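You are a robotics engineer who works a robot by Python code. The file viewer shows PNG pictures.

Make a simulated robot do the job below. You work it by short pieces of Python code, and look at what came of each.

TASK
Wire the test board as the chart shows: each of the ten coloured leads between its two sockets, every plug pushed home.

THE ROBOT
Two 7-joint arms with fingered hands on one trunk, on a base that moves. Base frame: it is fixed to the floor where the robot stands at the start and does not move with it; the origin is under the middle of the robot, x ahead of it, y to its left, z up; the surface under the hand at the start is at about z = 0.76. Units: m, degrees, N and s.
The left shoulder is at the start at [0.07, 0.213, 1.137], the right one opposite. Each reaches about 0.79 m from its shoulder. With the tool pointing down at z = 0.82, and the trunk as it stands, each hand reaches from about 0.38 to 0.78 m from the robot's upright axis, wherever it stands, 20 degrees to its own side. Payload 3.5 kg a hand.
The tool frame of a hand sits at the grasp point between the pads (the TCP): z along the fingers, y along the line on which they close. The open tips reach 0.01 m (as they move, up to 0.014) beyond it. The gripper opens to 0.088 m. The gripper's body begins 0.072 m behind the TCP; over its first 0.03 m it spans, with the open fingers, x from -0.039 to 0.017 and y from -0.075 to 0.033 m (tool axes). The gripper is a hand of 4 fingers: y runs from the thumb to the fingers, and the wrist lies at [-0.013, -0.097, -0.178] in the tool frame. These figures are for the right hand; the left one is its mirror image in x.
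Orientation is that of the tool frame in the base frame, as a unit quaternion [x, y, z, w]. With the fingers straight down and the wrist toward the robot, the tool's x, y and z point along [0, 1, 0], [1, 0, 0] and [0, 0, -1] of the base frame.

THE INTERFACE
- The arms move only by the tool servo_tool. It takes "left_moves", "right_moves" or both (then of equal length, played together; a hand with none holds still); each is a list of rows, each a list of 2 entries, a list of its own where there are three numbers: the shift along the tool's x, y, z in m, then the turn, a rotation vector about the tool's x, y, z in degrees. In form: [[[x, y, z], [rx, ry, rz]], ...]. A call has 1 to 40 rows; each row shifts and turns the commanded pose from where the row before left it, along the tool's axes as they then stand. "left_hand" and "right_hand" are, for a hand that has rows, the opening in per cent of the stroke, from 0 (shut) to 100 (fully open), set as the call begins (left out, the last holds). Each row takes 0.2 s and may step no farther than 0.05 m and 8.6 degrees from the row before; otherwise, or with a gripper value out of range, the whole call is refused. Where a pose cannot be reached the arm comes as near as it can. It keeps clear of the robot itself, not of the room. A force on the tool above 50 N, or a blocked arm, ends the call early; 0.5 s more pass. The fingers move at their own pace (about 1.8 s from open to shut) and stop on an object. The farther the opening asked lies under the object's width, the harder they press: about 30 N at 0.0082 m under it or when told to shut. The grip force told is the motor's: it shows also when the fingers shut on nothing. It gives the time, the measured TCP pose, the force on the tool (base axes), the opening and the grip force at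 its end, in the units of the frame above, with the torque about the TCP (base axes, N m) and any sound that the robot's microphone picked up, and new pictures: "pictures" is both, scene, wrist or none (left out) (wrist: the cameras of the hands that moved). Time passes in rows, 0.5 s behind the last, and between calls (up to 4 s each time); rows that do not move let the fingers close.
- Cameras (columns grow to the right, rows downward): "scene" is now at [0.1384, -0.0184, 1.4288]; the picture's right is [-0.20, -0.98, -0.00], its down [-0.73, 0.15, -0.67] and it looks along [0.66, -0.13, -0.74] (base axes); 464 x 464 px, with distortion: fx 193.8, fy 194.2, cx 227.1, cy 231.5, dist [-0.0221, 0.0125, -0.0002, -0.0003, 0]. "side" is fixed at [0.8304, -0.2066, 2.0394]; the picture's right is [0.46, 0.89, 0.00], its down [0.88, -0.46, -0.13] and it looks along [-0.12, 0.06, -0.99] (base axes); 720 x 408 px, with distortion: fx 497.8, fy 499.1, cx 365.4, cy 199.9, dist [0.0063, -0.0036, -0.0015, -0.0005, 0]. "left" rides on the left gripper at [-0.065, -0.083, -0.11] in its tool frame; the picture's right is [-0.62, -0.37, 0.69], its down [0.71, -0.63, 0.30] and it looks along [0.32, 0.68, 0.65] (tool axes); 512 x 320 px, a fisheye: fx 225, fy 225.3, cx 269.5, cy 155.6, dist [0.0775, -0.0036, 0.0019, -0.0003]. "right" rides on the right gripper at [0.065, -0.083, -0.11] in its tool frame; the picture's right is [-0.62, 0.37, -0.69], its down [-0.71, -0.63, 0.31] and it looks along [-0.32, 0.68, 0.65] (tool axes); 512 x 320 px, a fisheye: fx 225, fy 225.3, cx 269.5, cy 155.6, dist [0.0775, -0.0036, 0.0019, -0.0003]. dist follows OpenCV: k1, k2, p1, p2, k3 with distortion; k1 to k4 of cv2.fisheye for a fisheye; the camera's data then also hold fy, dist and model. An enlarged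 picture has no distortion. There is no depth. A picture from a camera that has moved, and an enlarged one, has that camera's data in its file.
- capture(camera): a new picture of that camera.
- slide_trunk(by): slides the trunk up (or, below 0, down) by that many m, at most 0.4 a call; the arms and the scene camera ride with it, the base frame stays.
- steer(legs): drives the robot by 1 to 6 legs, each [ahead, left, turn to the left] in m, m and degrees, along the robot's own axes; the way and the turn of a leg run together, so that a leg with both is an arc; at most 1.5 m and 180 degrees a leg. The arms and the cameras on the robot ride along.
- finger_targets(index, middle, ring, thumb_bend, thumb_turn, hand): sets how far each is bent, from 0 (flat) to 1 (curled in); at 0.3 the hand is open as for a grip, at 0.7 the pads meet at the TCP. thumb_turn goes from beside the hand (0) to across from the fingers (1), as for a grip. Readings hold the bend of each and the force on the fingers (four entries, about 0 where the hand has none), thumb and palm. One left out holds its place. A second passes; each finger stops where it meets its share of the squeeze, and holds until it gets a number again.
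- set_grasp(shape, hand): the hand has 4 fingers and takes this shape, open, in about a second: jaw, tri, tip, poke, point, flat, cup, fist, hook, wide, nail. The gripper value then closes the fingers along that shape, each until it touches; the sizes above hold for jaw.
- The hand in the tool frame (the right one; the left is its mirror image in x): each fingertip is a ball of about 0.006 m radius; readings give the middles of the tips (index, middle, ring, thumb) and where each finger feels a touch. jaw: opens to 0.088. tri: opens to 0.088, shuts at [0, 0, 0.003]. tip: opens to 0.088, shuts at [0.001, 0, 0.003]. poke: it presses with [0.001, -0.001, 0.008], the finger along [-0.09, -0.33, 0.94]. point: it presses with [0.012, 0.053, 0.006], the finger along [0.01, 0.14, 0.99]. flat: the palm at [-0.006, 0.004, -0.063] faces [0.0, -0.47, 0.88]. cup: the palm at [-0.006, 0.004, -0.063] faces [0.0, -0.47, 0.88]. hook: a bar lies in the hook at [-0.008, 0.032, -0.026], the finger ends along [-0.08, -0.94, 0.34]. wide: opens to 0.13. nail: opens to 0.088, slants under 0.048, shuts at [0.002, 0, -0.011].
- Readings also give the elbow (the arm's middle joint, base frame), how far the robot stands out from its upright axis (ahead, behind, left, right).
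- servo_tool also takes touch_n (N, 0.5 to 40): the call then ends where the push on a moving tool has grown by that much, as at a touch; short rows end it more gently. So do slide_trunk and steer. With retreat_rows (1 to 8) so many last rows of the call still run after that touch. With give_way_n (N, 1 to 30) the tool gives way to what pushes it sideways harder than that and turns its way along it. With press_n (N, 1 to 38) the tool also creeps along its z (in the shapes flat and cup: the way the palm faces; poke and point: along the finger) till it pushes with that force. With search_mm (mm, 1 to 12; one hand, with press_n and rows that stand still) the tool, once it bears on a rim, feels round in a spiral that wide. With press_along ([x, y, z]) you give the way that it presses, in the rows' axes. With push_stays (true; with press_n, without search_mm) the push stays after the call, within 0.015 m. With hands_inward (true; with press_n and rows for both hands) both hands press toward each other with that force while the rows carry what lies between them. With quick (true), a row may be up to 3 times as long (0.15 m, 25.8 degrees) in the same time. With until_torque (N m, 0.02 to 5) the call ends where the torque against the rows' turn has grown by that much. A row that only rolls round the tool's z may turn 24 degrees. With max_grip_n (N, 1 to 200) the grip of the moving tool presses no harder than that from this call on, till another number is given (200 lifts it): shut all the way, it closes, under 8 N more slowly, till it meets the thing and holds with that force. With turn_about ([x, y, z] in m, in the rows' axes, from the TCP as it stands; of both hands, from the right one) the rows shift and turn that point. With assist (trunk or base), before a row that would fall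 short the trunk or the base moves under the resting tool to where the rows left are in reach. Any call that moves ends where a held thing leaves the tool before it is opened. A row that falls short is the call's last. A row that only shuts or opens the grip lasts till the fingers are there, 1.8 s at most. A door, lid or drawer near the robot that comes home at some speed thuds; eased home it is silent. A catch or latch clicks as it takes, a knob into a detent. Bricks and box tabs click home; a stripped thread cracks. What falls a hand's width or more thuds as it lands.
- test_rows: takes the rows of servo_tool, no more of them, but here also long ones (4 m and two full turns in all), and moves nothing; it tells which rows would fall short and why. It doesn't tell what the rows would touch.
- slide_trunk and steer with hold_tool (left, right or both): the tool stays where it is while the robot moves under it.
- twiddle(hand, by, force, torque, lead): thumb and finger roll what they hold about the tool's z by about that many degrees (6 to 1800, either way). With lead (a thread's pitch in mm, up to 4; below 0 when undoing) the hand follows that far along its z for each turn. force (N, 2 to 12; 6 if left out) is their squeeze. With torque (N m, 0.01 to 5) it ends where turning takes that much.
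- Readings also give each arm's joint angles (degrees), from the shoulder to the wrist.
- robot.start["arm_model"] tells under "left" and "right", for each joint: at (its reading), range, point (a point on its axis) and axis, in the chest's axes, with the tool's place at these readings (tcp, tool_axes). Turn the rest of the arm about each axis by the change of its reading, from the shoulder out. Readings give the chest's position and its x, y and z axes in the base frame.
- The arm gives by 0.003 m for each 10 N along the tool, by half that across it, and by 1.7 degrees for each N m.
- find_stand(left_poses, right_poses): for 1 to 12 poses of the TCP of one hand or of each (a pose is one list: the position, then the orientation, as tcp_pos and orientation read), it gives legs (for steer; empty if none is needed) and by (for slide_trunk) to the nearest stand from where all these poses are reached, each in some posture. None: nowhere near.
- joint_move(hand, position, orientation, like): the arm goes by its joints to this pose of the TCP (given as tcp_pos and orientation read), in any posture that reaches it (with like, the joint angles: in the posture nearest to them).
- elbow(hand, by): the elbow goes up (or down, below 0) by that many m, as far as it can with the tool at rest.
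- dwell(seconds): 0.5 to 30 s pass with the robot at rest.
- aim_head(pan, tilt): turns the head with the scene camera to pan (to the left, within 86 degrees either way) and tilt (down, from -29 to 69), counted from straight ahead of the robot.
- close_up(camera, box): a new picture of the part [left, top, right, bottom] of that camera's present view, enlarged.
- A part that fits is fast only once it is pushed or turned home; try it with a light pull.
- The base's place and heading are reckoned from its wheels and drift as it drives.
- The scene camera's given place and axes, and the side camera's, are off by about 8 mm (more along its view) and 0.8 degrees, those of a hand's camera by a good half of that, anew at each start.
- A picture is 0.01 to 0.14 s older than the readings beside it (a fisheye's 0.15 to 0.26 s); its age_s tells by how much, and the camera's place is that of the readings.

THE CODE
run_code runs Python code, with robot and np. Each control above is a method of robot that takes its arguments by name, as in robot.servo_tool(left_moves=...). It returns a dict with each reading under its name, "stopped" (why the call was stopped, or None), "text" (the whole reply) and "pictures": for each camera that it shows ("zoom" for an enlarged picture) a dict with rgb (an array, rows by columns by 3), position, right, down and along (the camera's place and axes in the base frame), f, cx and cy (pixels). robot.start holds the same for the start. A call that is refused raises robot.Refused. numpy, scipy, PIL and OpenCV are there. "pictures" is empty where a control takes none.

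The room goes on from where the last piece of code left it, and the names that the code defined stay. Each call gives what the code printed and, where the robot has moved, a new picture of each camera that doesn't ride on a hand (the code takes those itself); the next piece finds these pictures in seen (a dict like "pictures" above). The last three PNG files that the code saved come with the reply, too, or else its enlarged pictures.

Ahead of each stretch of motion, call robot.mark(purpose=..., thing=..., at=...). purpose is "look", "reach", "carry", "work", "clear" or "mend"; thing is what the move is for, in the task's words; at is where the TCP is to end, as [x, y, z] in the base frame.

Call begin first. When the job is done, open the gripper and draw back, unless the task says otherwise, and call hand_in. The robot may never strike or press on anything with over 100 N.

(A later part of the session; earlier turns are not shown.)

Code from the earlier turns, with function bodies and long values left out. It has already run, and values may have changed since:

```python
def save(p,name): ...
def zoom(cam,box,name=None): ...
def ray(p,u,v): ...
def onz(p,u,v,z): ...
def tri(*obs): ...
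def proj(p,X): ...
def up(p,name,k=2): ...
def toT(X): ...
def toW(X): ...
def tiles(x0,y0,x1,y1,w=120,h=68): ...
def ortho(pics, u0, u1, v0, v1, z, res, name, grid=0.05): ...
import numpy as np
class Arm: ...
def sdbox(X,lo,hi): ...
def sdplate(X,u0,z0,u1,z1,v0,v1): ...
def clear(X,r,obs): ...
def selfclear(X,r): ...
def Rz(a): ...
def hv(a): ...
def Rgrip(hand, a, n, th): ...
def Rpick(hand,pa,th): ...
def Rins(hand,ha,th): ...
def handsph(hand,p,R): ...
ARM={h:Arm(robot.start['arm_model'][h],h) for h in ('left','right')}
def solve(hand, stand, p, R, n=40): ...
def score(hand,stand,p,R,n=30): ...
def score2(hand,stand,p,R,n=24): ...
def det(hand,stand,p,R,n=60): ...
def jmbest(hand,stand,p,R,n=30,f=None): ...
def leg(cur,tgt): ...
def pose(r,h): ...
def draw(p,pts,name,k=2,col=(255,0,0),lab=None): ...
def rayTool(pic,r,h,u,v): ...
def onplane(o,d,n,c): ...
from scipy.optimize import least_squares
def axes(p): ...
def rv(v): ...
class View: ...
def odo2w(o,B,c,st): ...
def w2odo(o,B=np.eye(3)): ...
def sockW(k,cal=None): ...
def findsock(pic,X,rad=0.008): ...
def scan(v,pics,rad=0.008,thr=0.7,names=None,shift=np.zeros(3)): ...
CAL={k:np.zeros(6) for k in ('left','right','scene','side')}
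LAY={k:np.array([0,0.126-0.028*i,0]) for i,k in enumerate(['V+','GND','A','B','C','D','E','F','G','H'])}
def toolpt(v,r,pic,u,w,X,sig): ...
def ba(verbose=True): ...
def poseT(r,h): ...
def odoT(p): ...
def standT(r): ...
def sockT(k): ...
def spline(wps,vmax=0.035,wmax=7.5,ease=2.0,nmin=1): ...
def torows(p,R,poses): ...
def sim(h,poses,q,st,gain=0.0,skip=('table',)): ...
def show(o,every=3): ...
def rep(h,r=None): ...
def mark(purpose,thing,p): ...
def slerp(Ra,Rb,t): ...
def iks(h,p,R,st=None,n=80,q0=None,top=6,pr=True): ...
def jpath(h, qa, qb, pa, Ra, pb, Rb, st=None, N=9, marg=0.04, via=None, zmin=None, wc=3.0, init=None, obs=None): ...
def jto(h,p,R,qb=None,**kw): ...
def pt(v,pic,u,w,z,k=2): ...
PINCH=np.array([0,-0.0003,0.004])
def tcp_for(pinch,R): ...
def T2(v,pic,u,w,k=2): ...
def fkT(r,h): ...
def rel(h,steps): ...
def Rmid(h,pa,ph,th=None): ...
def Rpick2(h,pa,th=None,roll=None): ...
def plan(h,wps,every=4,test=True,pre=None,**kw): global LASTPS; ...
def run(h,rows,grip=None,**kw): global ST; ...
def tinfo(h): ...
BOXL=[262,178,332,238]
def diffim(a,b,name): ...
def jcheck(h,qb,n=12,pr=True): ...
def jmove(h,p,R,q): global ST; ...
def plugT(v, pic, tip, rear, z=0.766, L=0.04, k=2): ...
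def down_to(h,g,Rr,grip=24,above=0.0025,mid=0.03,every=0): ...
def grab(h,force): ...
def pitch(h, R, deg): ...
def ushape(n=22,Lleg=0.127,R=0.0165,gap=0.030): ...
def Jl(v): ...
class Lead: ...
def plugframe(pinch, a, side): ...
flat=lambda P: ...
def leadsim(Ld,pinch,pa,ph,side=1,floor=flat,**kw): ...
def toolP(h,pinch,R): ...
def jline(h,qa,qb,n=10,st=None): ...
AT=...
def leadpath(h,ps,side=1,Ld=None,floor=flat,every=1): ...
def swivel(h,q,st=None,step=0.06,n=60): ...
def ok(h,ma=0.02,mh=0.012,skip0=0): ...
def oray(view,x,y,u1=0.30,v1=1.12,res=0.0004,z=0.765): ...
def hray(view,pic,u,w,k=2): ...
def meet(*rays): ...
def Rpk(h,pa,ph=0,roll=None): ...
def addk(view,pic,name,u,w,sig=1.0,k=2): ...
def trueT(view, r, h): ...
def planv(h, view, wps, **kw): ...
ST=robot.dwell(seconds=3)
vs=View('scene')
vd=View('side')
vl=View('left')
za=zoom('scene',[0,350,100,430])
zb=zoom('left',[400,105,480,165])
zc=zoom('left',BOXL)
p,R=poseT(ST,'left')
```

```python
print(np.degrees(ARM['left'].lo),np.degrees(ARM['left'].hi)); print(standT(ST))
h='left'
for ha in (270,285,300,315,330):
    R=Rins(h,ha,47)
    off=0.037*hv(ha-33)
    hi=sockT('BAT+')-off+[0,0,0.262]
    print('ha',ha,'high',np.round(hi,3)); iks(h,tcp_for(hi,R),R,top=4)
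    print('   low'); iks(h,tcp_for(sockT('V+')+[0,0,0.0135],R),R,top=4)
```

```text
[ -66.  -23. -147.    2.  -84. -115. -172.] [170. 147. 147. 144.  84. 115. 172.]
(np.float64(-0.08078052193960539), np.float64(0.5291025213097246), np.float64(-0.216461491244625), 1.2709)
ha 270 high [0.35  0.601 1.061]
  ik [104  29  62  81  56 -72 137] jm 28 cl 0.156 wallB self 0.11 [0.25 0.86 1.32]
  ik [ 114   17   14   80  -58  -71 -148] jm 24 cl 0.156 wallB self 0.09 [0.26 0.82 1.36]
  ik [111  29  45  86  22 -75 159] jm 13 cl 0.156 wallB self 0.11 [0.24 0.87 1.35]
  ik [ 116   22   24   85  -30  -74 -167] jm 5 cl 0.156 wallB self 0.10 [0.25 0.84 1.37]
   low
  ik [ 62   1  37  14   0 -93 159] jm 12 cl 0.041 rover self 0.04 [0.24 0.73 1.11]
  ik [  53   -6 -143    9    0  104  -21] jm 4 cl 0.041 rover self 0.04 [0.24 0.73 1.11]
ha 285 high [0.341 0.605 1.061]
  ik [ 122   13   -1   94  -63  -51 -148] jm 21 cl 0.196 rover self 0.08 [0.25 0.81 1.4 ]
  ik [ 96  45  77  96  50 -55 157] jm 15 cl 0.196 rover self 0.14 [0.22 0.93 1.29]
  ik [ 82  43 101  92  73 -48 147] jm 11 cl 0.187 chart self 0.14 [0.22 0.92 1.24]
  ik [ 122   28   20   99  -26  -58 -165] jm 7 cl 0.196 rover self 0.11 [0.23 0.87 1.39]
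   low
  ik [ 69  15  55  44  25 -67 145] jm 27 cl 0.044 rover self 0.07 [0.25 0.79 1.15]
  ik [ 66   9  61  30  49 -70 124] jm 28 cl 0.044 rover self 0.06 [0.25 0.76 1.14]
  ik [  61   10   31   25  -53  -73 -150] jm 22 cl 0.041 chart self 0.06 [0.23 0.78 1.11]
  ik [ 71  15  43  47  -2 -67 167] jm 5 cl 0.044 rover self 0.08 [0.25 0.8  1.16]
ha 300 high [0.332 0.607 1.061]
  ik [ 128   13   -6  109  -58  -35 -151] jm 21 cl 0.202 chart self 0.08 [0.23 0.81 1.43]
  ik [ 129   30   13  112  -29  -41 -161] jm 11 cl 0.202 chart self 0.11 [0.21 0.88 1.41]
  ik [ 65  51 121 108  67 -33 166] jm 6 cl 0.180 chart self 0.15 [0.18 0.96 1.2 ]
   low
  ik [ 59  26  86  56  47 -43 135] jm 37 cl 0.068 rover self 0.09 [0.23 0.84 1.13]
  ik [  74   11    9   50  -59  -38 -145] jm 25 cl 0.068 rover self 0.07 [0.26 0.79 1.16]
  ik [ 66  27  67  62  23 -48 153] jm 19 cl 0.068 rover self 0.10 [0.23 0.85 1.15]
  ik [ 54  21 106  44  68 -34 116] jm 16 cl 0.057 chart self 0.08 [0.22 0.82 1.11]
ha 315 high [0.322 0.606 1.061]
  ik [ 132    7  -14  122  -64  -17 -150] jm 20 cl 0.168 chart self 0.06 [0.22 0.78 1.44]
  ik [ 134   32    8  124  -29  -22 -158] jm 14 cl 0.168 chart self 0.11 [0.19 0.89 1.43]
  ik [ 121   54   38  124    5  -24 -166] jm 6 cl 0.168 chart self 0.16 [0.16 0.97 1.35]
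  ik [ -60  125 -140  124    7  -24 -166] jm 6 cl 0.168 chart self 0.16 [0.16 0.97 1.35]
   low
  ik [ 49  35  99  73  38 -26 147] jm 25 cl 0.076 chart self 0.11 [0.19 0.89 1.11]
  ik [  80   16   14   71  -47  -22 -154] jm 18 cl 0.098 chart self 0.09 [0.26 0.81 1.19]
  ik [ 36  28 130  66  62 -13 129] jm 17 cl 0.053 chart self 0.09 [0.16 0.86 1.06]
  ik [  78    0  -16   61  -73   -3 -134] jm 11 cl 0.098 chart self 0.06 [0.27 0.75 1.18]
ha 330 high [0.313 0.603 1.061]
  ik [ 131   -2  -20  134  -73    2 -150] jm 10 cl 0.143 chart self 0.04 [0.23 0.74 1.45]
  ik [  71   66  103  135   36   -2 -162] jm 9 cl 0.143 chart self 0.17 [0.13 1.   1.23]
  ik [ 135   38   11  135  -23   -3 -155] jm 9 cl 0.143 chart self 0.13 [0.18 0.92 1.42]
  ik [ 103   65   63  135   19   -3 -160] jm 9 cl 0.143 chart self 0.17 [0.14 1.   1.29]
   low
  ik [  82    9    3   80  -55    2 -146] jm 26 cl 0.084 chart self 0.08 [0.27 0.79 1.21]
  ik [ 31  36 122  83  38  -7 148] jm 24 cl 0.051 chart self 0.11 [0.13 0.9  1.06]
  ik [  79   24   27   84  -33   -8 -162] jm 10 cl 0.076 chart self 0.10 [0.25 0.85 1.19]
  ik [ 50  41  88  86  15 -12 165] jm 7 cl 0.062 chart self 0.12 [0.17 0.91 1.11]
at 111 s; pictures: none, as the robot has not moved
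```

```python
h='left'
ha=275; R1=Rins(h,ha,47); hi=sockT('BAT+')-0.037*hv(ha-33)+[0,0,0.247+0.014]
W=[toolP(h,(0.29,0.81,1.095),Rins(h,212,47)),toolP(h,(0.345,0.69,1.09),Rins(h,252,47)),toolP(h,hi,R1)]
rows=plan(h,W,every=3,vmax=0.022,wmax=6,ease=4)
print(ok(h))
ps1=list(LASTPS)
lo=toolP(h,sockT('V+')+[0,0,0.0135],Rins(h,288,47))
ps2=spline([ps1[-1],toolP(h,sockT('V+')+[0,0,0.07],Rins(h,288,47)),lo],vmax=0.02)
for g in (0,0.02):
    print('gain',g); show(sim(h,ps1+ps2,ST[h+'_joint angles'],standT(ST),g)[len(ps1)-1:],3)
p,R=poseT(ST,h)
allr=torows(p,R,ps1[2::3]+[ps1[-1]]+ps2)
print(robot.test_rows(left_moves=allr)['text'][:600])
```

```text
0 [0.199 0.876 1.075] [131   4  10 117  69 -46  42] err 0.000 arm 0.189 chart hand 0.114 chart self 0.05 el [0.23 0.76 1.44]
 3 [0.225 0.864 1.083] [129   2   7 106  72 -55  37] err 0.000 arm 0.220 chart hand 0.121 chart self 0.04 el [0.23 0.75 1.43]
 6 [0.263 0.84  1.093] [121  -6  -3  89  77 -74  26] err 0.000 arm 0.192 wallB hand 0.140 chart self 0.04 el [0.25 0.71 1.4 ]
 9 [0.294 0.81  1.098] [ 111  -18  -27   77   69 -103   20] err 0.000 arm 0.154 wallB hand 0.129 rover self 0.03 el [0.26 0.66 1.35]
12 [0.318 0.775 1.097] [ 112  -16  -25   72   54 -113   44] err 0.000 arm 0.130 wallB hand 0.113 rover self 0.03 el [0.26 0.67 1.35]
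15 [0.336 0.737 1.095] [ 116   -6   -8   69   50 -113   72] err 0.000 arm 0.120 wallB hand 0.107 rover self 0.04 el [0.26 0.72 1.38]
18 [0.346 0.695 1.093] [ 116    0    5   67   64 -113   78] err 0.000 arm 0.126 wallB hand 0.112 rover self 0.05 el [0.26 0.74 1.37]
21 [0.346 0.65  1.082] [110  19  46  70  81 -87  99] err 0.000 arm 0.146 wallB hand 0.122 rover self 0.09 el [0.26 0.82 1.35]
24 [0.347 0.613 1.066] [ 94  32  82  77  80 -62 125] err 0.000 arm 0.165 wallB hand 0.134 rover self 0.12 el [0.25 0.88 1.29]
26 [0.347 0.606 1.063] [ 91  34  86  80  78 -59 130] err 0.000 arm 0.170 wallB hand 0.136 chart self 0.12 el [0.25 0.88 1.28]
gain 0.0 arm 0.120 wallB @16 hand 0.107 rover @15 maxerr 0.000 end q [ 91  34  86  80  78 -59 130]
gain 0.02 arm 0.120 wallB @16 hand 0.107 rover @15 maxerr 0.000 end q [ 97  35  75  84  64 -63 138]
27 rows: every row is in reach
True
gain 0
 0 [0.347 0.606 1.063] [ 91  34  86  80  78 -59 130] err 0.000 arm 0.170 wallB hand 0.136 chart self 0.12 el [0.25 0.88 1.28]
 3 [0.358 0.599 1.027] [ 86  33  87  77  73 -54 132] err 0.000 arm 0.150 rover hand 0.120 rover self 0.12 el [0.25 0.88 1.25]
 6 [0.372 0.591 0.972] [ 79  31  87  72  67 -50 133] err 0.000 arm 0.117 rover hand 0.093 rover self 0.11 el [0.25 0.87 1.22]
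 9 [0.381 0.586 0.914] [ 74  27  84  63  62 -50 130] err 0.000 arm 0.090 rover hand 0.067 rover self 0.10 el [0.25 0.85 1.19]
12 [0.383 0.585 0.855] [ 69  20  76  49  56 -55 126] err 0.000 arm 0.064 rover hand 0.043 rover self 0.09 el [0.25 0.82 1.16]
15 [0.383 0.585 0.815] [ 66  13  68  36  50 -63 125] err 0.000 arm 0.047 rover hand 0.015 board self 0.07 el [0.25 0.78 1.14]
gain 0.02
 0 [0.347 0.606 1.063] [ 97  35  75  84  64 -63 138] err 0.000 arm 0.170 wallB hand 0.136 chart self 0.12 el [0.24 0.89 1.3 ]
 3 [0.358 0.599 1.027] [ 94  35  72  83  54 -60 144] err 0.000 arm 0.150 rover hand 0.120 rover self 0.12 el [0.25 0.89 1.28]
 6 [0.372 0.591 0.972] [ 86  33  72  77  49 -56 145] err 0.000 arm 0.117 rover hand 0.093 rover self 0.12 el [0.25 0.88 1.25]
 9 [0.381 0.586 0.914] [ 79  29  71  69  45 -54 142] err 0.000 arm 0.090 rover hand 0.067 rover self 0.11 el [0.25 0.86 1.21]
12 [0.383 0.585 0.855] [ 72  22  67  56  41 -58 138] err 0.000 arm 0.064 rover hand 0.043 rover self 0.09 el [0.25 0.83 1.18]
15 [0.383 0.585 0.815] [ 68  16  63  44  36 -63 137] err 0.000 arm 0.047 rover hand 0.015 board self 0.08 el [0.25 0.8  1.15]
every row is in reach
left fingertips at the last pose, as now bent (base frame): [[0.781, -0.108, 0.813], [0.794, -0.076, 0.854], [0.795, -0.081, 0.868], [0.799, -0.109, 0.814]]
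at 111 s; pictures: scene, side
```

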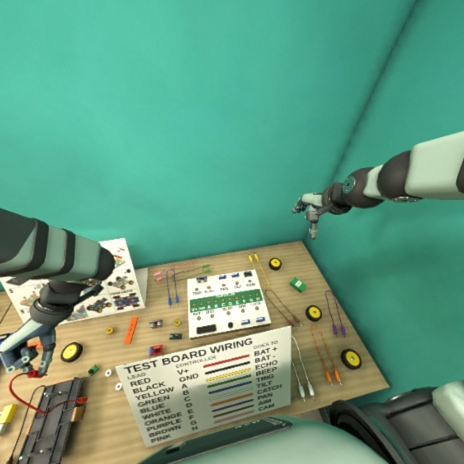

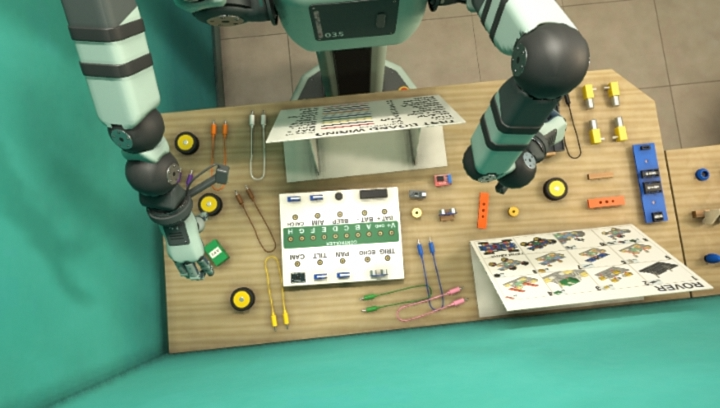

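```python
h='left'
p,R=poseT(ST,h)
def trial(W,h='left',pr=True,**kw):
    p,R=poseT(ST,h); ps=spline([(p,R)]+W,**kw); out=[]
    for g in (0,0.02):
        o=sim(h,ps,ST[h+'_joint angles'],standT(ST),g); Q=np.array([x['q'] for x in o]); a=ARM[h]
        jm=np.minimum(Q-np.degrees(a.lo),np.degrees(a.hi)-Q).min(0)
        if pr: print('  n',len(ps),'jm',np.round(jm).astype(int),'dq',np.round(np.abs(np.diff(Q,axis=0)).max()),'q6',np.round([Q[:,5].min(),Q[:,5].max()]),'err %.3f arm %.3f hand %.3f'%(max(x['e'] for x in o),min(x['cl'] for x in o),min(x['ch'] for x in o)),'end',np.round(Q[-1]).astype(int))
        out.append(o)
    return ps,out
for W0 in ([((0.22,0.89,1.09),225),((0.27,0.85,1.09),265),((0.33,0.72,1.085),280)],
           [((0.20,0.90,1.11),225),((0.25,0.86,1.10),270),((0.32,0.74,1.085),282)],
           [((0.22,0.86,1.09),220),((0.27,0.80,1.09),260),((0.32,0.70,1.085),278)],
           [((0.20,0.92,1.125),225),((0.24,0.90,1.125),275),((0.32,0.76,1.09),285)]):
    W=[toolP(h,a,Rins(h,b,47)) for a,b in W0]+[toolP(h,hi,R1)]; print(W0); ps,o=trial(W,vmax=0.022,wmax=6,ease=4)
show(o[0],3)
```

```text
[((0.22, 0.89, 1.09), 225), ((0.27, 0.85, 1.09), 265), ((0.33, 0.72, 1.085), 280)]
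  n 32 jm [39 21 62 27  2  2 41] dq 70.0 q6 [-113.  -46.] err 0.121 arm 0.148 hand 0.115 end [ 92  34  84  80  76 -59 131]
  n 32 jm [38 23 83 27 19 18 24] dq 7.0 q6 [-97. -46.] err 0.000 arm 0.170 hand 0.115 end [103  35  64  87  50 -66 147]
[((0.2, 0.9, 1.11), 225), ((0.25, 0.86, 1.1), 270), ((0.32, 0.74, 1.085), 282)]
  n 34 jm [38 24 63 27  2  2 41] dq 79.0 q6 [-113.  -46.] err 0.114 arm 0.154 hand 0.115 end [ 93  34  84  80  76 -60 131]
  n 34 jm [33 23 83 27 19 19 24] dq 8.0 q6 [-96. -46.] err 0.000 arm 0.170 hand 0.115 end [103  35  64  87  49 -67 147]
[((0.22, 0.86, 1.09), 220), ((0.27, 0.8, 1.09), 260), ((0.32, 0.7, 1.085), 278)]
  n 30 jm [39 28 72 27  2 13 34] dq 12.0 q6 [-102.  -46.] err 0.000 arm 0.170 hand 0.109 end [ 98  35  74  84  64 -63 138]
  n 30 jm [38 23 83 27 19 22 24] dq 8.0 q6 [-93. -46.] err 0.000 arm 0.170 hand 0.109 end [103  35  64  87  49 -67 147]
[((0.2, 0.92, 1.125), 225), ((0.24, 0.9, 1.125), 275), ((0.32, 0.76, 1.09), 285)]
  n 37 jm [37 25 62 27  2  2 40] dq 77.0 q6 [-113.  -46.] err 0.124 arm 0.153 hand 0.115 end [ 93  34  83  80  75 -60 131]
  n 37 jm [29 23 83 26 19 13 23] dq 8.0 q6 [-102.  -46.] err 0.000 arm 0.170 hand 0.115 end [103  35  64  87  50 -66 147]
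 0 [0.197 0.878 1.075] [131   5   9 117  69 -46  42] err 0.000 arm 0.189 chart hand 0.115 chart self 0.05 el [0.23 0.76 1.45]
 3 [0.197 0.893 1.091] [132   7   4 112  71 -52  38] err 0.000 arm 0.218 chart hand 0.139 chart self 0.06 el [0.22 0.78 1.45]
 6 [0.199 0.912 1.114] [132   9  -6 103  75 -63  30] err 0.000 arm 0.236 chart hand 0.173 chart self 0.06 el [0.22 0.79 1.44]
 9 [0.201 0.922 1.127] [127   9 -17  93  79 -78  22] err 0.000 arm 0.230 wallB hand 0.196 chart self 0.07 el [0.24 0.79 1.42]
12 [0.207 0.921 1.128] [118   6 -33  87  77 -98  17] err 0.000 arm 0.229 chart hand 0.204 chart self 0.07 el [0.26 0.79 1.39]
15 [0.218 0.915 1.128] [ 116    7  -41   86   68 -113   26] err 0.000 arm 0.227 chart hand 0.204 chart self 0.08 el [0.26 0.8  1.38]
18 [0.237 0.905 1.128] [ 125   18  -29   85   68 -113   50] err 0.000 arm 0.236 chart hand 0.192 chart self 0.10 el [0.23 0.85 1.41]
21 [0.272 0.86  1.118] [ 125   20  -18   83   82 -113   52] err 0.016 arm 0.230 wallB hand 0.160 chart self 0.10 el [0.23 0.85 1.4 ]
22 [0.283 0.843 1.113] [ 125   23   -9   81   82 -113   60] err 0.007 arm 0.218 wallB hand 0.150 chart self 0.10 el [0.22 0.86 1.4 ]
23 [0.293 0.825 1.108] [ 125   23   -5   80   82 -113   65] err 0.014 arm 0.208 wallB hand 0.141 chart self 0.10 el [0.23 0.86 1.4 ]
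24 [0.302 0.806 1.103] [ 119   10  -18   79   82 -113   51] err 0.078 arm 0.198 wallB hand 0.135 chart self 0.08 el [0.25 0.8  1.39]
25 [0.311 0.787 1.098] [ 124   22    4   77   82 -113   73] err 0.034 arm 0.189 wallB hand 0.131 chart self 0.10 el [0.23 0.85 1.4 ]
26 [0.318 0.767 1.094] [ 115    2  -21   74   82 -113   50] err 0.124 arm 0.176 wallB hand 0.129 chart self 0.06 el [0.26 0.76 1.37]
27 [0.323 0.747 1.089] [ 121   20   11   73   82 -113   80] err 0.045 arm 0.170 wallB hand 0.127 chart self 0.09 el [0.24 0.84 1.39]
28 [0.329 0.726 1.085] [ 114    8   -2   69   82 -113   68] err 0.078 arm 0.159 wallB hand 0.128 chart self 0.07 el [0.27 0.78 1.36]
29 [0.333 0.706 1.081] [ 112   10    7   67   82 -113   76] err 0.058 arm 0.153 wallB hand 0.130 chart self 0.08 el [0.27 0.79 1.35]
30 [0.338 0.686 1.077] [ 95  49  84  87  79 -60 130] err 0.000 arm 0.196 wallB hand 0.132 chart self 0.15 el [0.2  0.94 1.29]
33 [0.346 0.628 1.067] [ 93  38  84  83  76 -59 132] err 0.000 arm 0.176 wallB hand 0.136 chart self 0.13 el [0.24 0.9  1.28]
36 [0.347 0.606 1.063] [ 93  34  83  80  75 -60 131] err 0.000 arm 0.170 wallB hand 0.136 chart self 0.12 el [0.25 0.88 1.28]
at 111 s; pictures: none, as the robot has not moved
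```

```python
h='left'
W=[toolP(h,a,Rins(h,b,47)) for a,b in [((0.215,0.855,1.088),220),((0.262,0.795,1.09),260),((0.318,0.70,1.083),277)]]+[toolP(h,hi,R1)]
ps,o=trial(W,vmax=0.022,wmax=6,ease=4)
rows=plan(h,W,every=6,vmax=0.022,wmax=6,ease=4)
if ok(h):
    mark('carry','red lead',W[-1][0]); run(h,rows); tinfo(h)
    vs=View('scene'); vl=View('left'); X=toW(sockT('BAT+')+[0,0,0.02])
    za=vs.zoomat(X,0.05); zb=vl.zoomat(X,0.05); up(za,'a.png',2); up(zb,'b.png',2); up(vl.full,'c.png',2)
```

```text
n 30 jm [39 28 73 27  2 22 34] dq 10.0 q6 [-93. -46.] err 0.000 arm 0.170 hand 0.103 end [ 98  35  74  84  63 -64 138]
  n 30 jm [37 23 83 27 19 24 24] dq 8.0 q6 [-91. -46.] err 0.000 arm 0.170 hand 0.103 end [103  35  64  87  49 -67 147]
 0 [0.197 0.877 1.075] [131   5  10 117  69 -46  42] err 0.000 arm 0.189 chart hand 0.114 chart self 0.05 el [0.23 0.76 1.44]
 6 [0.209 0.866 1.088] [128   8   2 102  74 -67  40] err 0.000 arm 0.236 chart hand 0.127 chart self 0.06 el [0.23 0.78 1.43]
12 [0.236 0.834 1.092] [124  13  -3  90  81 -90  44] err 0.000 arm 0.213 wallB hand 0.127 chart self 0.08 el [0.24 0.81 1.41]
18 [0.28  0.771 1.092] [122  41  35  89  82 -80  93] err 0.000 arm 0.215 wallB hand 0.103 chart self 0.13 el [0.2  0.92 1.38]
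24 [0.331 0.665 1.079] [103  44  70  89  68 -66 133] err 0.000 arm 0.189 wallB hand 0.129 chart self 0.14 el [0.21 0.93 1.31]
29 [0.347 0.606 1.063] [ 98  35  74  84  63 -64 138] err 0.000 arm 0.170 wallB hand 0.136 chart self 0.12 el [0.24 0.89 1.3 ]
gain 0.0 arm 0.170 wallB @29 hand 0.103 chart @18 maxerr 0.000 end q [ 98  35  74  84  63 -64 138]
gain 0.02 arm 0.170 wallB @29 hand 0.103 chart @18 maxerr 0.000 end q [103  35  64  87  49 -67 147]
30 rows: every row is in reach
left stop: None T [0.3461 0.609  1.0617] F [ 0.7962 -0.6527  0.    ] w 0.0066 grip 5.3 q [102  36  67  88  52 -66 145] el [0.23 0.9  1.31] zc 1.2721
    {'left_touch': [[-0.0006, 0.0052, 0.004], None, None, [-0.0003, -0.0048, 0.0034]], "left joints allow a turn about the tool's z of": [360.0, -40.0]}
  pinch [0.3467 0.6061 1.059 ] ff [4.5, 0.0, 0.2, 0.0, 4.8, 0.1] tips [-0.0016, 0.0087, 0.0039] [-0.0001, -0.0088, 0.0031] touch [[-0.0006, 0.0052, 0.004], None, None, [-0.0003, -0.0048, 0.0034]] depth [0.0031, None, None, 0.0025]
at 119 s; pictures: scene, side, a.png, b.png, c.png
```

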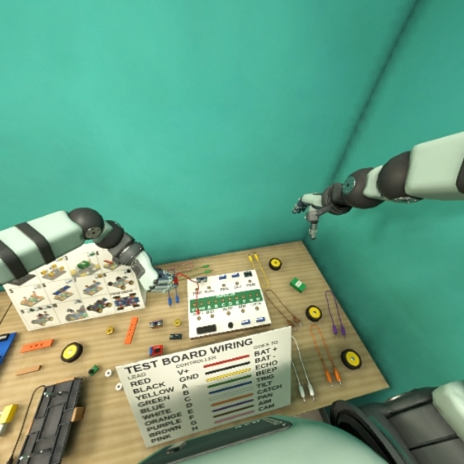

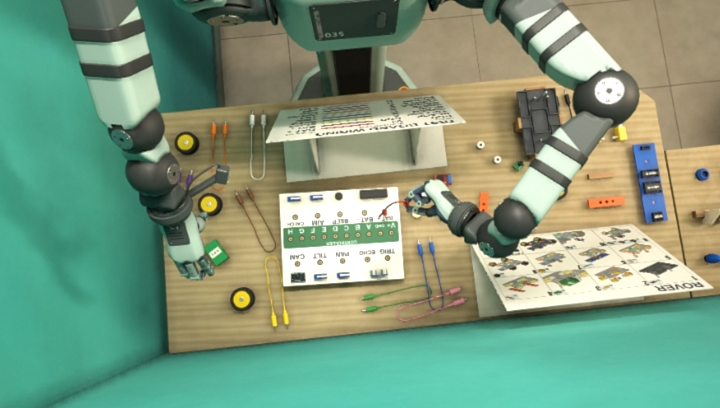

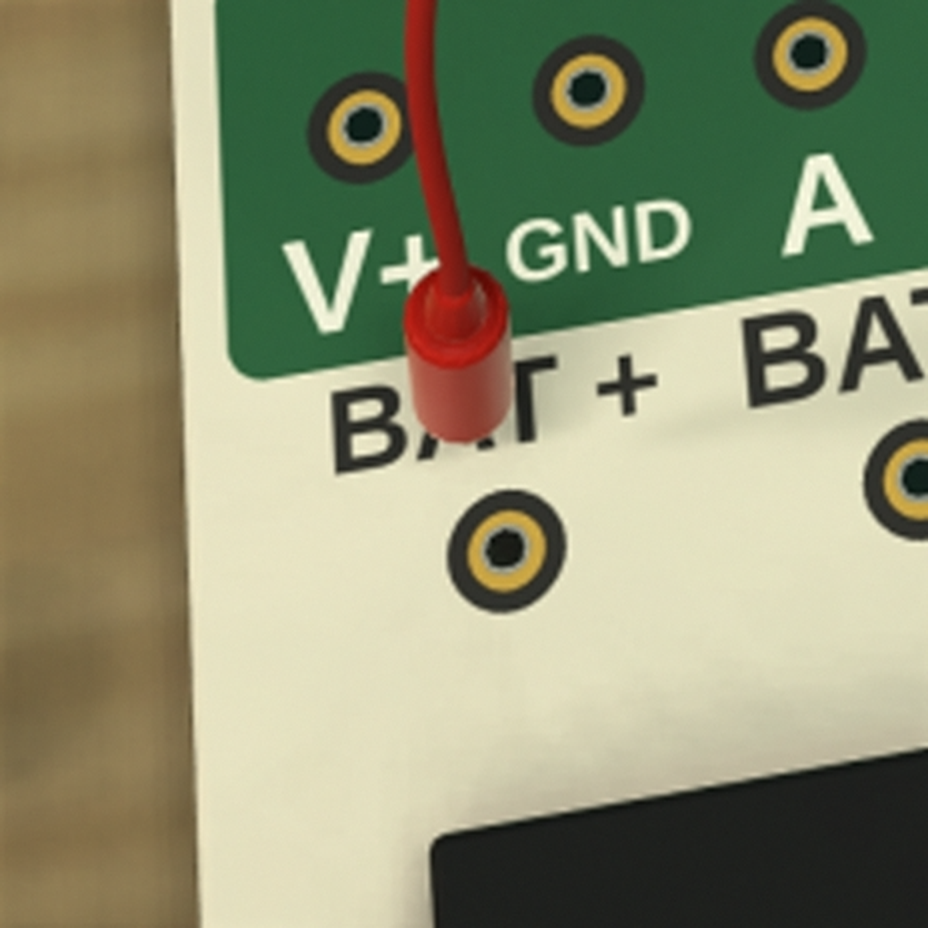

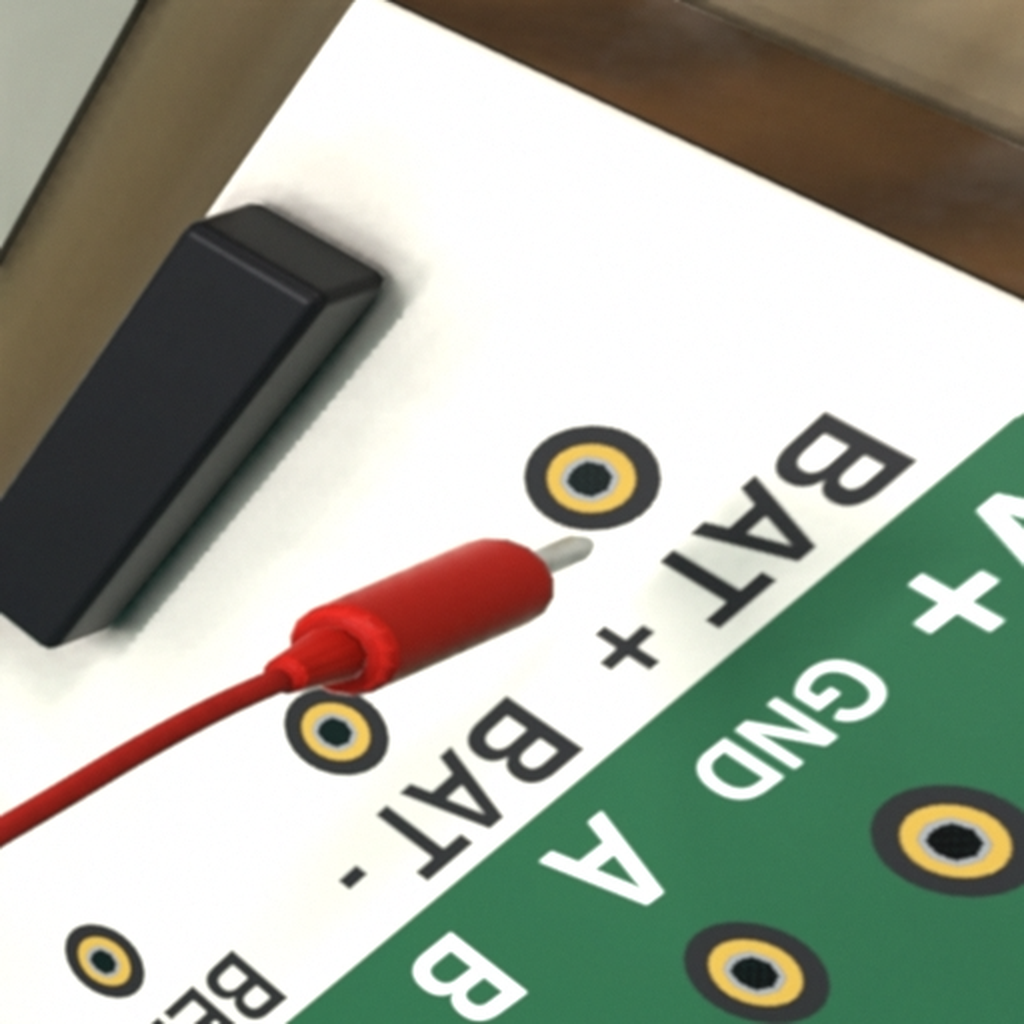

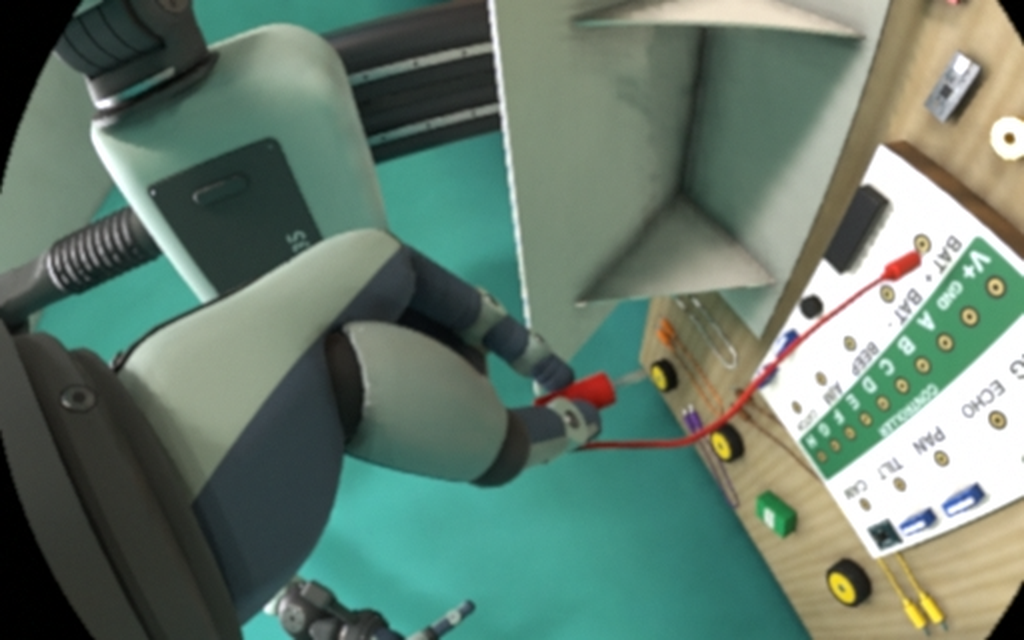

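```python
zc2=zoom('left',BOXL); p,R=poseT(ST,'left'); zd=vs.zoomat(toW(p),0.035); vd=View('side'); ze=vd.zoomat(toW(p),0.05)
up(zc2,'a.png',2); up(zd,'b.png',2); up(ze,'c.png',2); print(ST['text'])
```

```text
time_s: 117.7
left_tcp_pos: [0.7645, -0.0711, 1.0617]
left_orientation: [-0.546, 0.735, -0.24, -0.323]
left_contact_force: [0.5, -0.9, 0.0]
left_torque: [0.02, 0.01, 0.0]
left_grip_width: 0.0066
left_finger_force: 5.3
left_shape: tip
left_bend: [0.67, 1.0, 1.0, 0.68, 1.0]
left_finger forces: [4.5, 0.0, 0.2, 0.0, 4.8, 0.1]
left_fingertips: [[-0.0016, 0.0087, 0.0039], [0.0067, -0.0012, -0.0487], [0.0211, -0.0047, -0.0555], [-0.0001, -0.0088, 0.0031]]
left_touch: [[-0.0006, 0.0052, 0.004], -, -, [-0.0003, -0.0048, 0.0034]]
left_joint angles: [102.0, 35.7, 66.9, 87.5, 52.4, -65.5, 144.7]
left_elbow: [0.7696, 0.2358, 1.3122]
right_tcp_pos: [0.672, -0.4356, 1.1702]
right_orientation: [0.828, 0.561, -0.001, -0.001]
right_contact_force: [-0.6, 0.4, 0.3]
right_torque: [0.02, -0.02, -0.01]
right_grip_width: 0.0876
right_finger_force: 0.1
right_shape: jaw
right_bend: [0.3, 0.3, 0.3, 0.3, 0.97]
right_finger forces: [0.0, 0.0, 0.1, 0.0, 0.0, 0.0]
right_fingertips: [[0.0052, 0.049, 0.0021], [-0.0097, 0.0496, 0.0021], [-0.0236, 0.0494, 0.0002], [0.0001, -0.0499, 0.0009]]
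right_joint angles: [168.2, 14.6, -10.6, 123.2, 1.4, -6.3, -18.0]
right_elbow: [0.3716, -0.3152, 1.546]
left joints allow a turn about the tool's z of: [360.0, -40.0]
trunk travel left (down, up): [-0.835, 0.005]
robot x, y, heading: [0.338, 0.0109, -21.7]
stands out: [0.578, 0.265, 0.439, 0.352]
chest position: [0.3395, 0.0129, 1.2721]
chest axes: [[0.9288, -0.3706, -0.0031], [0.3706, 0.9288, 0.0001], [0.0029, -0.0012, 1.0]]
head pan, tilt: [-11.6, 47.8]
at 119 s; pictures: a.png, b.png, c.png
```

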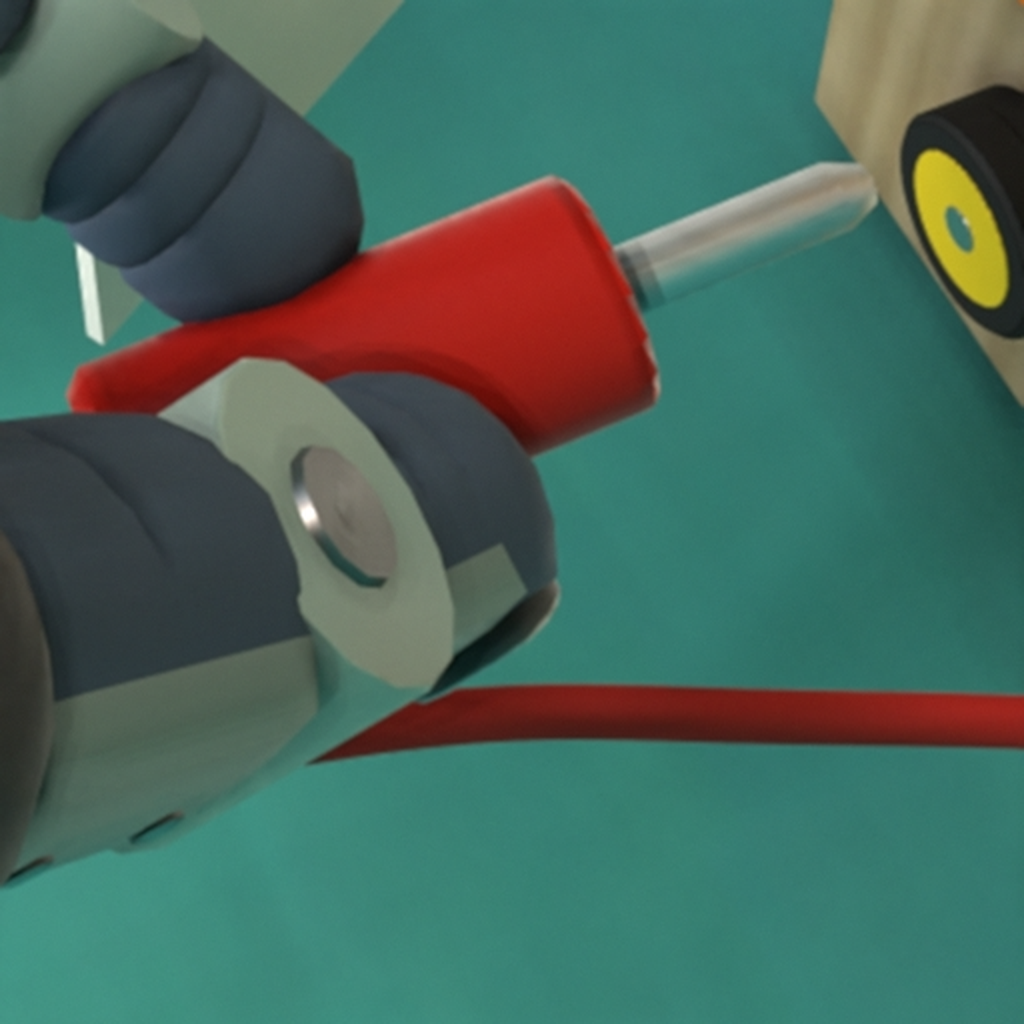

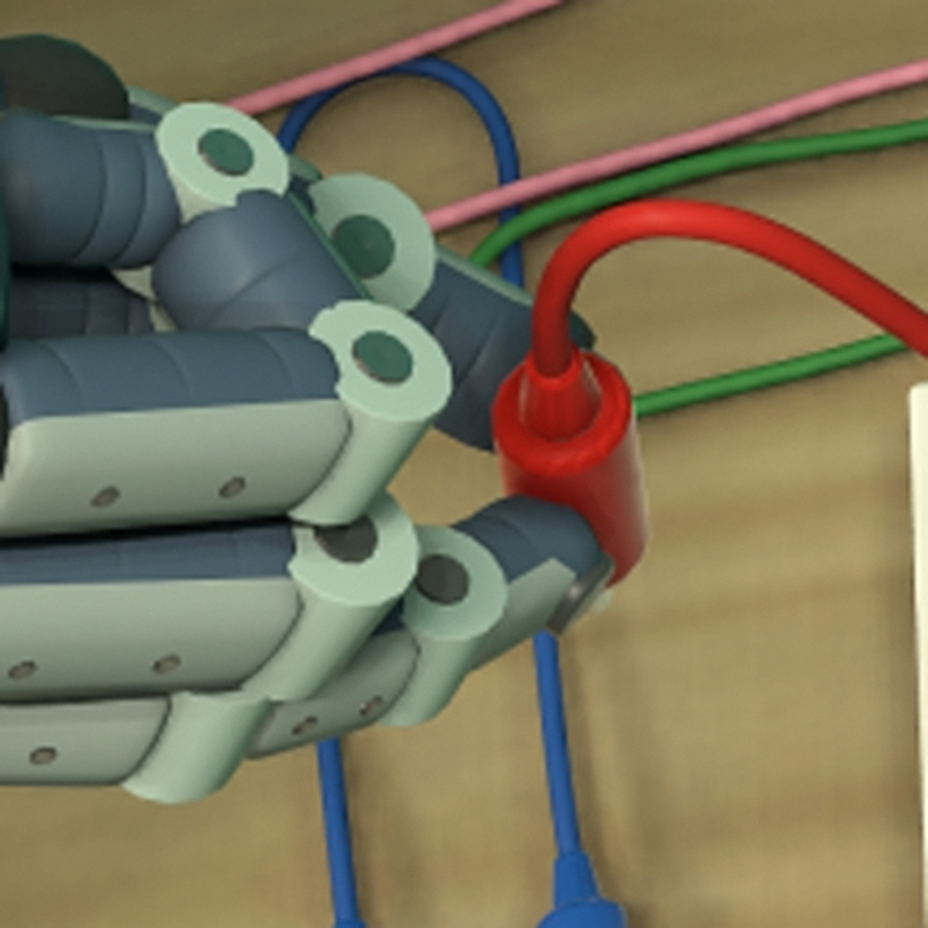

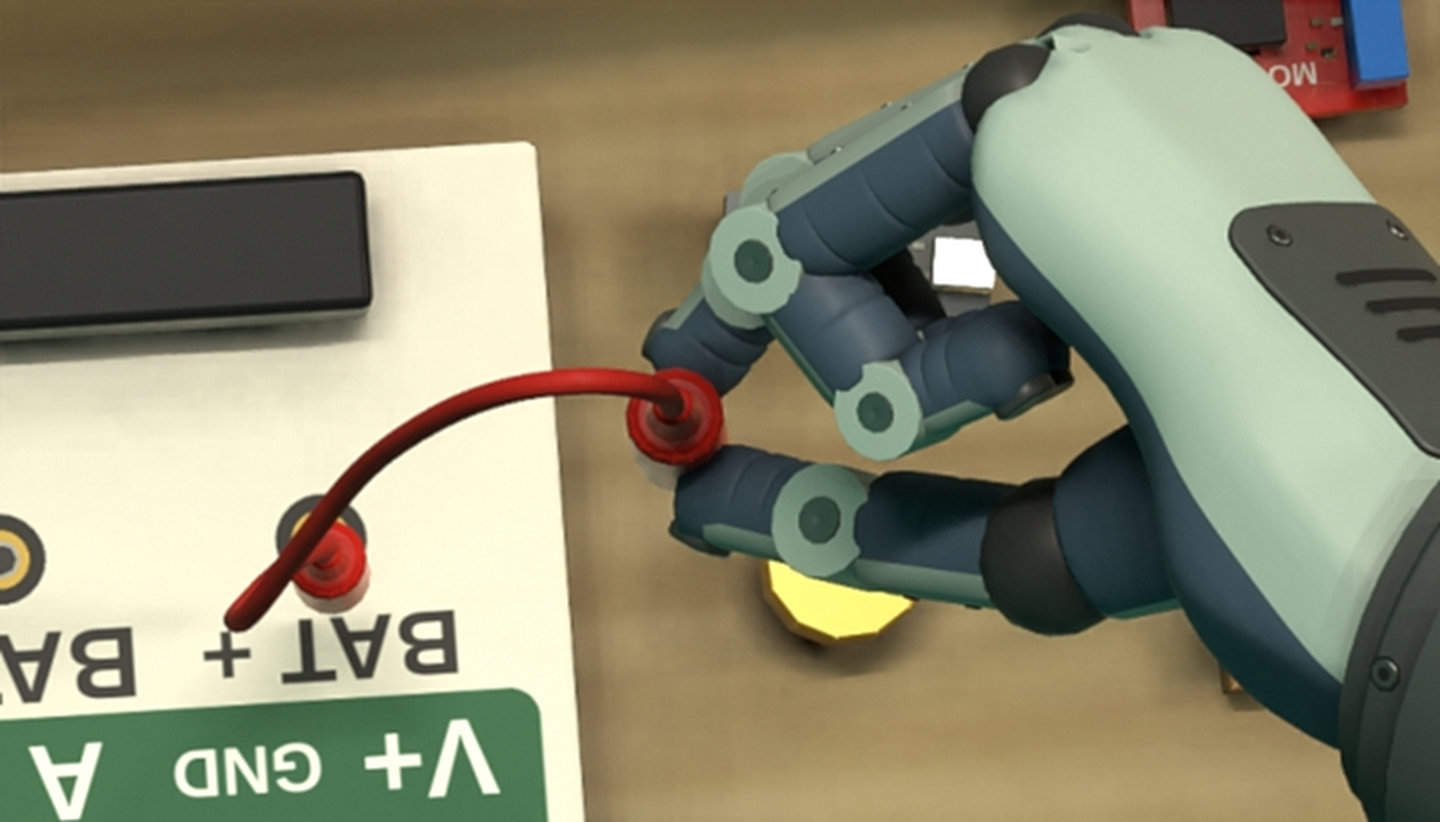

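```python
src='''
def lock(v,pics=None,rad=0.006,thr=0.75,pr=True,sig=(0.001,0.003)):
    pics=pics or v.z; v.obs=[]; got=scan(v,pics,rad=rad,thr=thr)
    for it in range(3):
        if not v.obs: break
        P=np.array([sockW(n) for n,_,_ in v.obs]); D=np.array([a for _,a,_ in v.obs]); S=np.array([s for _,_,s in v.obs])
        def E(d):
            o,B=v.pose(CAL,d); X=(P-o)@B; L=np.linalg.norm(X,axis=1)[:,None]; return (X/L-D),L
        def res(d): return np.r_[(E(d)[0]/S[:,None]).ravel(),d/np.repeat(sig,3)]
        v.d=least_squares(res,v.d,x_scale=0.001,loss='soft_l1',f_scale=2).x
        e,L=E(v.d); em=np.linalg.norm(e*L,axis=1)
        if em.max()<0.0012: break
        v.obs=[o for i,o in enumerate(v.obs) if i!=em.argmax()]
    if pr and v.obs: print(v.cam,'locked on',[o[0] for o in v.obs],'err mm %.2f'%(1000*em.mean()),'d',np.round(v.d[:3]*1000,1),np.round(np.degrees(v.d[3:]),2))
    elif pr: print(v.cam,'no sockets')
'''
open('lk.py','w').write(src); exec(src)
for v in (vs,vl,vd):
    for k in ('GND','BAT-','ECHO'): v.zoomat(sockW(k),0.06)
    lock(v)
S=sockT('BAT+'); print('socket',S)
rear=meet(hray(vs,za,457,315),hray(vl,zb,345,648),hray(vd,ze,329,557)); face=meet(hray(vs,za,462,392),hray(vl,zb,515,575),hray(vd,ze,333,577)); print(rear,face)
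d=(face[0]-rear[0]); print(np.linalg.norm(d)); d/=np.linalg.norm(d); tip=face[0]+0.014*d; print('dir',d,'tip',tip,tip-S)
o,dd=hray(vl,zb,590,545); X=toW(tip); print('tip by hand cam',toT(o+dd*((X-o)@dd)))
p,R=trueT(vl,ST,'left'); print('true tcp',p,poseT(ST,'left')[0])
rear1=meet(hray(vs,zd,565,412),hray(vd,ze,675,417)); print('rear1',rear1,R.T@(rear1[0]-p))
face1=meet(hray(vs,zd,583,545),hray(vd,ze,677,447),hray(vl,zc2,612,285)); print('face1',face1,R.T@(face1[0]-p))
tip1=meet(hray(vs,zd,598,603),hray(vl,zc2,873,187)); print('tip1',tip1,R.T@(tip1[0]-p))
```

```text
scene locked on ['GND', 'BAT+', 'V+', 'A', 'BAT-', 'ECHO'] err mm 0.04 d [ 0.1  0.  -0.1] [-0.01 -0.02  0.01]
left locked on ['BAT-', 'V+', 'GND', 'B', 'BAT+', 'C', 'BEEP', 'A', 'ECHO', 'PAN'] err mm 0.07 d [-1.  -2.7  0.6] [-0.28  0.2  -0.07]
side locked on ['GND', 'A', 'B', 'C', 'BAT-', 'V+', 'BEEP', 'TRIG', 'ECHO', 'PAN'] err mm 0.06 d [ 0.  -0.   0.4] [-0.    0.01  0.01]
socket [0.3297 0.5702 0.7991]
(array([0.3381, 0.5687, 0.8522]), np.float64(0.0004)) (array([0.3387, 0.5708, 0.8263]), np.float64(0.0009))
0.0260111294616813
dir [ 0.0261  0.0792 -0.9965] tip [0.3391 0.5719 0.8124] [0.0094 0.0017 0.0132]
tip by hand cam [0.3388 0.571  0.813 ]
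true tcp [0.3459 0.6061 1.0632] [0.3461 0.609  1.0617]
rear1 (array([0.3464, 0.6003, 1.0722]), np.float64(0.0008)) [ 0.0106 -0.     -0.0017]
face1 (array([0.3472, 0.6029, 1.0476]), np.float64(0.0003)) [-0.0094 -0.001   0.0129]
tip1 (array([0.3481, 0.6039, 1.0341]), np.float64(0.0003)) [-0.02   -0.002   0.0213]
at 119 s; pictures: 283_zoom.png, 284_zoom.png, 285_zoom.png
```

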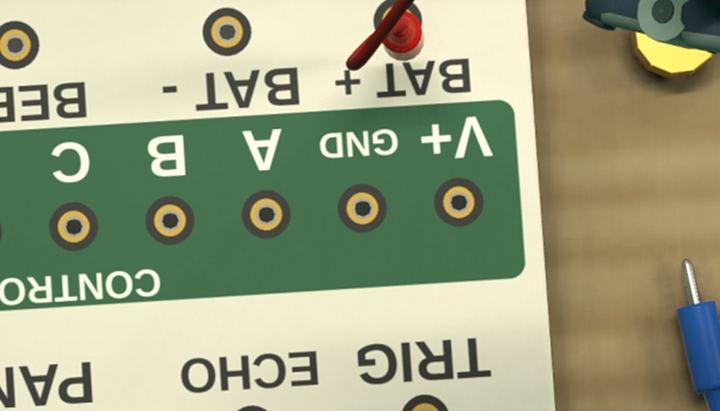

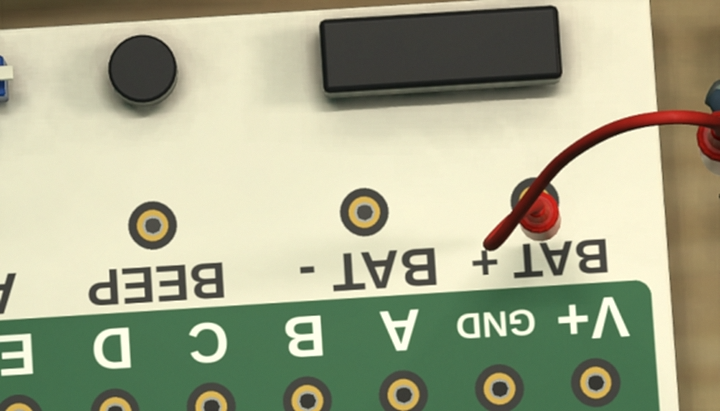

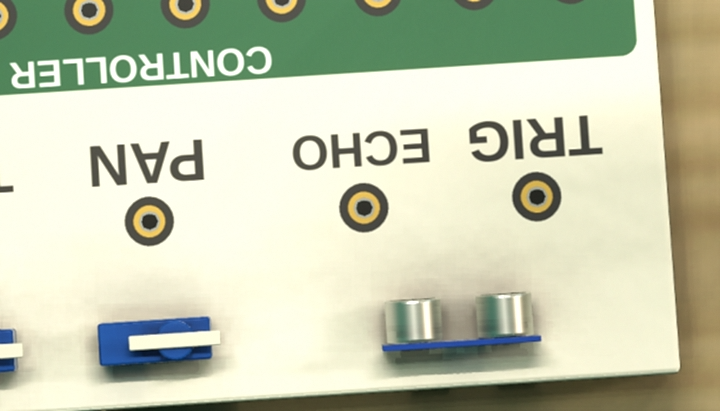

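```python
h='left'
lat=np.array([-0.0092,-0.0011,0]); w=np.array([1,2,3,3,2,1])/12
steps=[lat*a+[0,0,-0.001] for a in w]+[[0,0,-0.002]]*4+[[0,0,-0.003]]*4
p,R=poseT(ST,h); mark('carry','red lead, hanging plug into BAT+',p+np.sum(steps,0))
run(h,rel(h,steps)); tinfo(h)
vs=View('scene'); vl=View('left'); X=toW(sockT('BAT+')+[0,0,0.015])
za=vs.zoomat(X,0.04); zb=vl.zoomat(X,0.04); zc2=zoom('left',BOXL); up(za,'a.png',2); up(zb,'b.png',2); up(zc2,'c.png',2)
```

```text
left stop: None T [0.338  0.6064 1.0361] F [-0.277   0.4281  0.5   ] w 0.0066 grip 5.5 q [ 99  36  67  89  51 -62 144] el [0.24 0.9  1.3 ] zc 1.2721
    {'left_touch': [[-0.0005, 0.0048, 0.0042], None, None, [0.0, -0.0053, 0.0038]], "left joints allow a turn about the tool's z of": [160.0, -40.0]}
  pinch [0.3386 0.6034 1.0334] ff [4.4, 0.0, 0.0, 0.0, 4.8, 0.0] tips [-0.0016, 0.0087, 0.0039] [-0.0001, -0.0088, 0.0031] touch [[-0.0005, 0.0048, 0.0042], None, None, [0.0, -0.0053, 0.0038]] depth [0.0032, None, None, 0.0026]
at 122 s; pictures: scene, side, a.png, b.png, c.png
```

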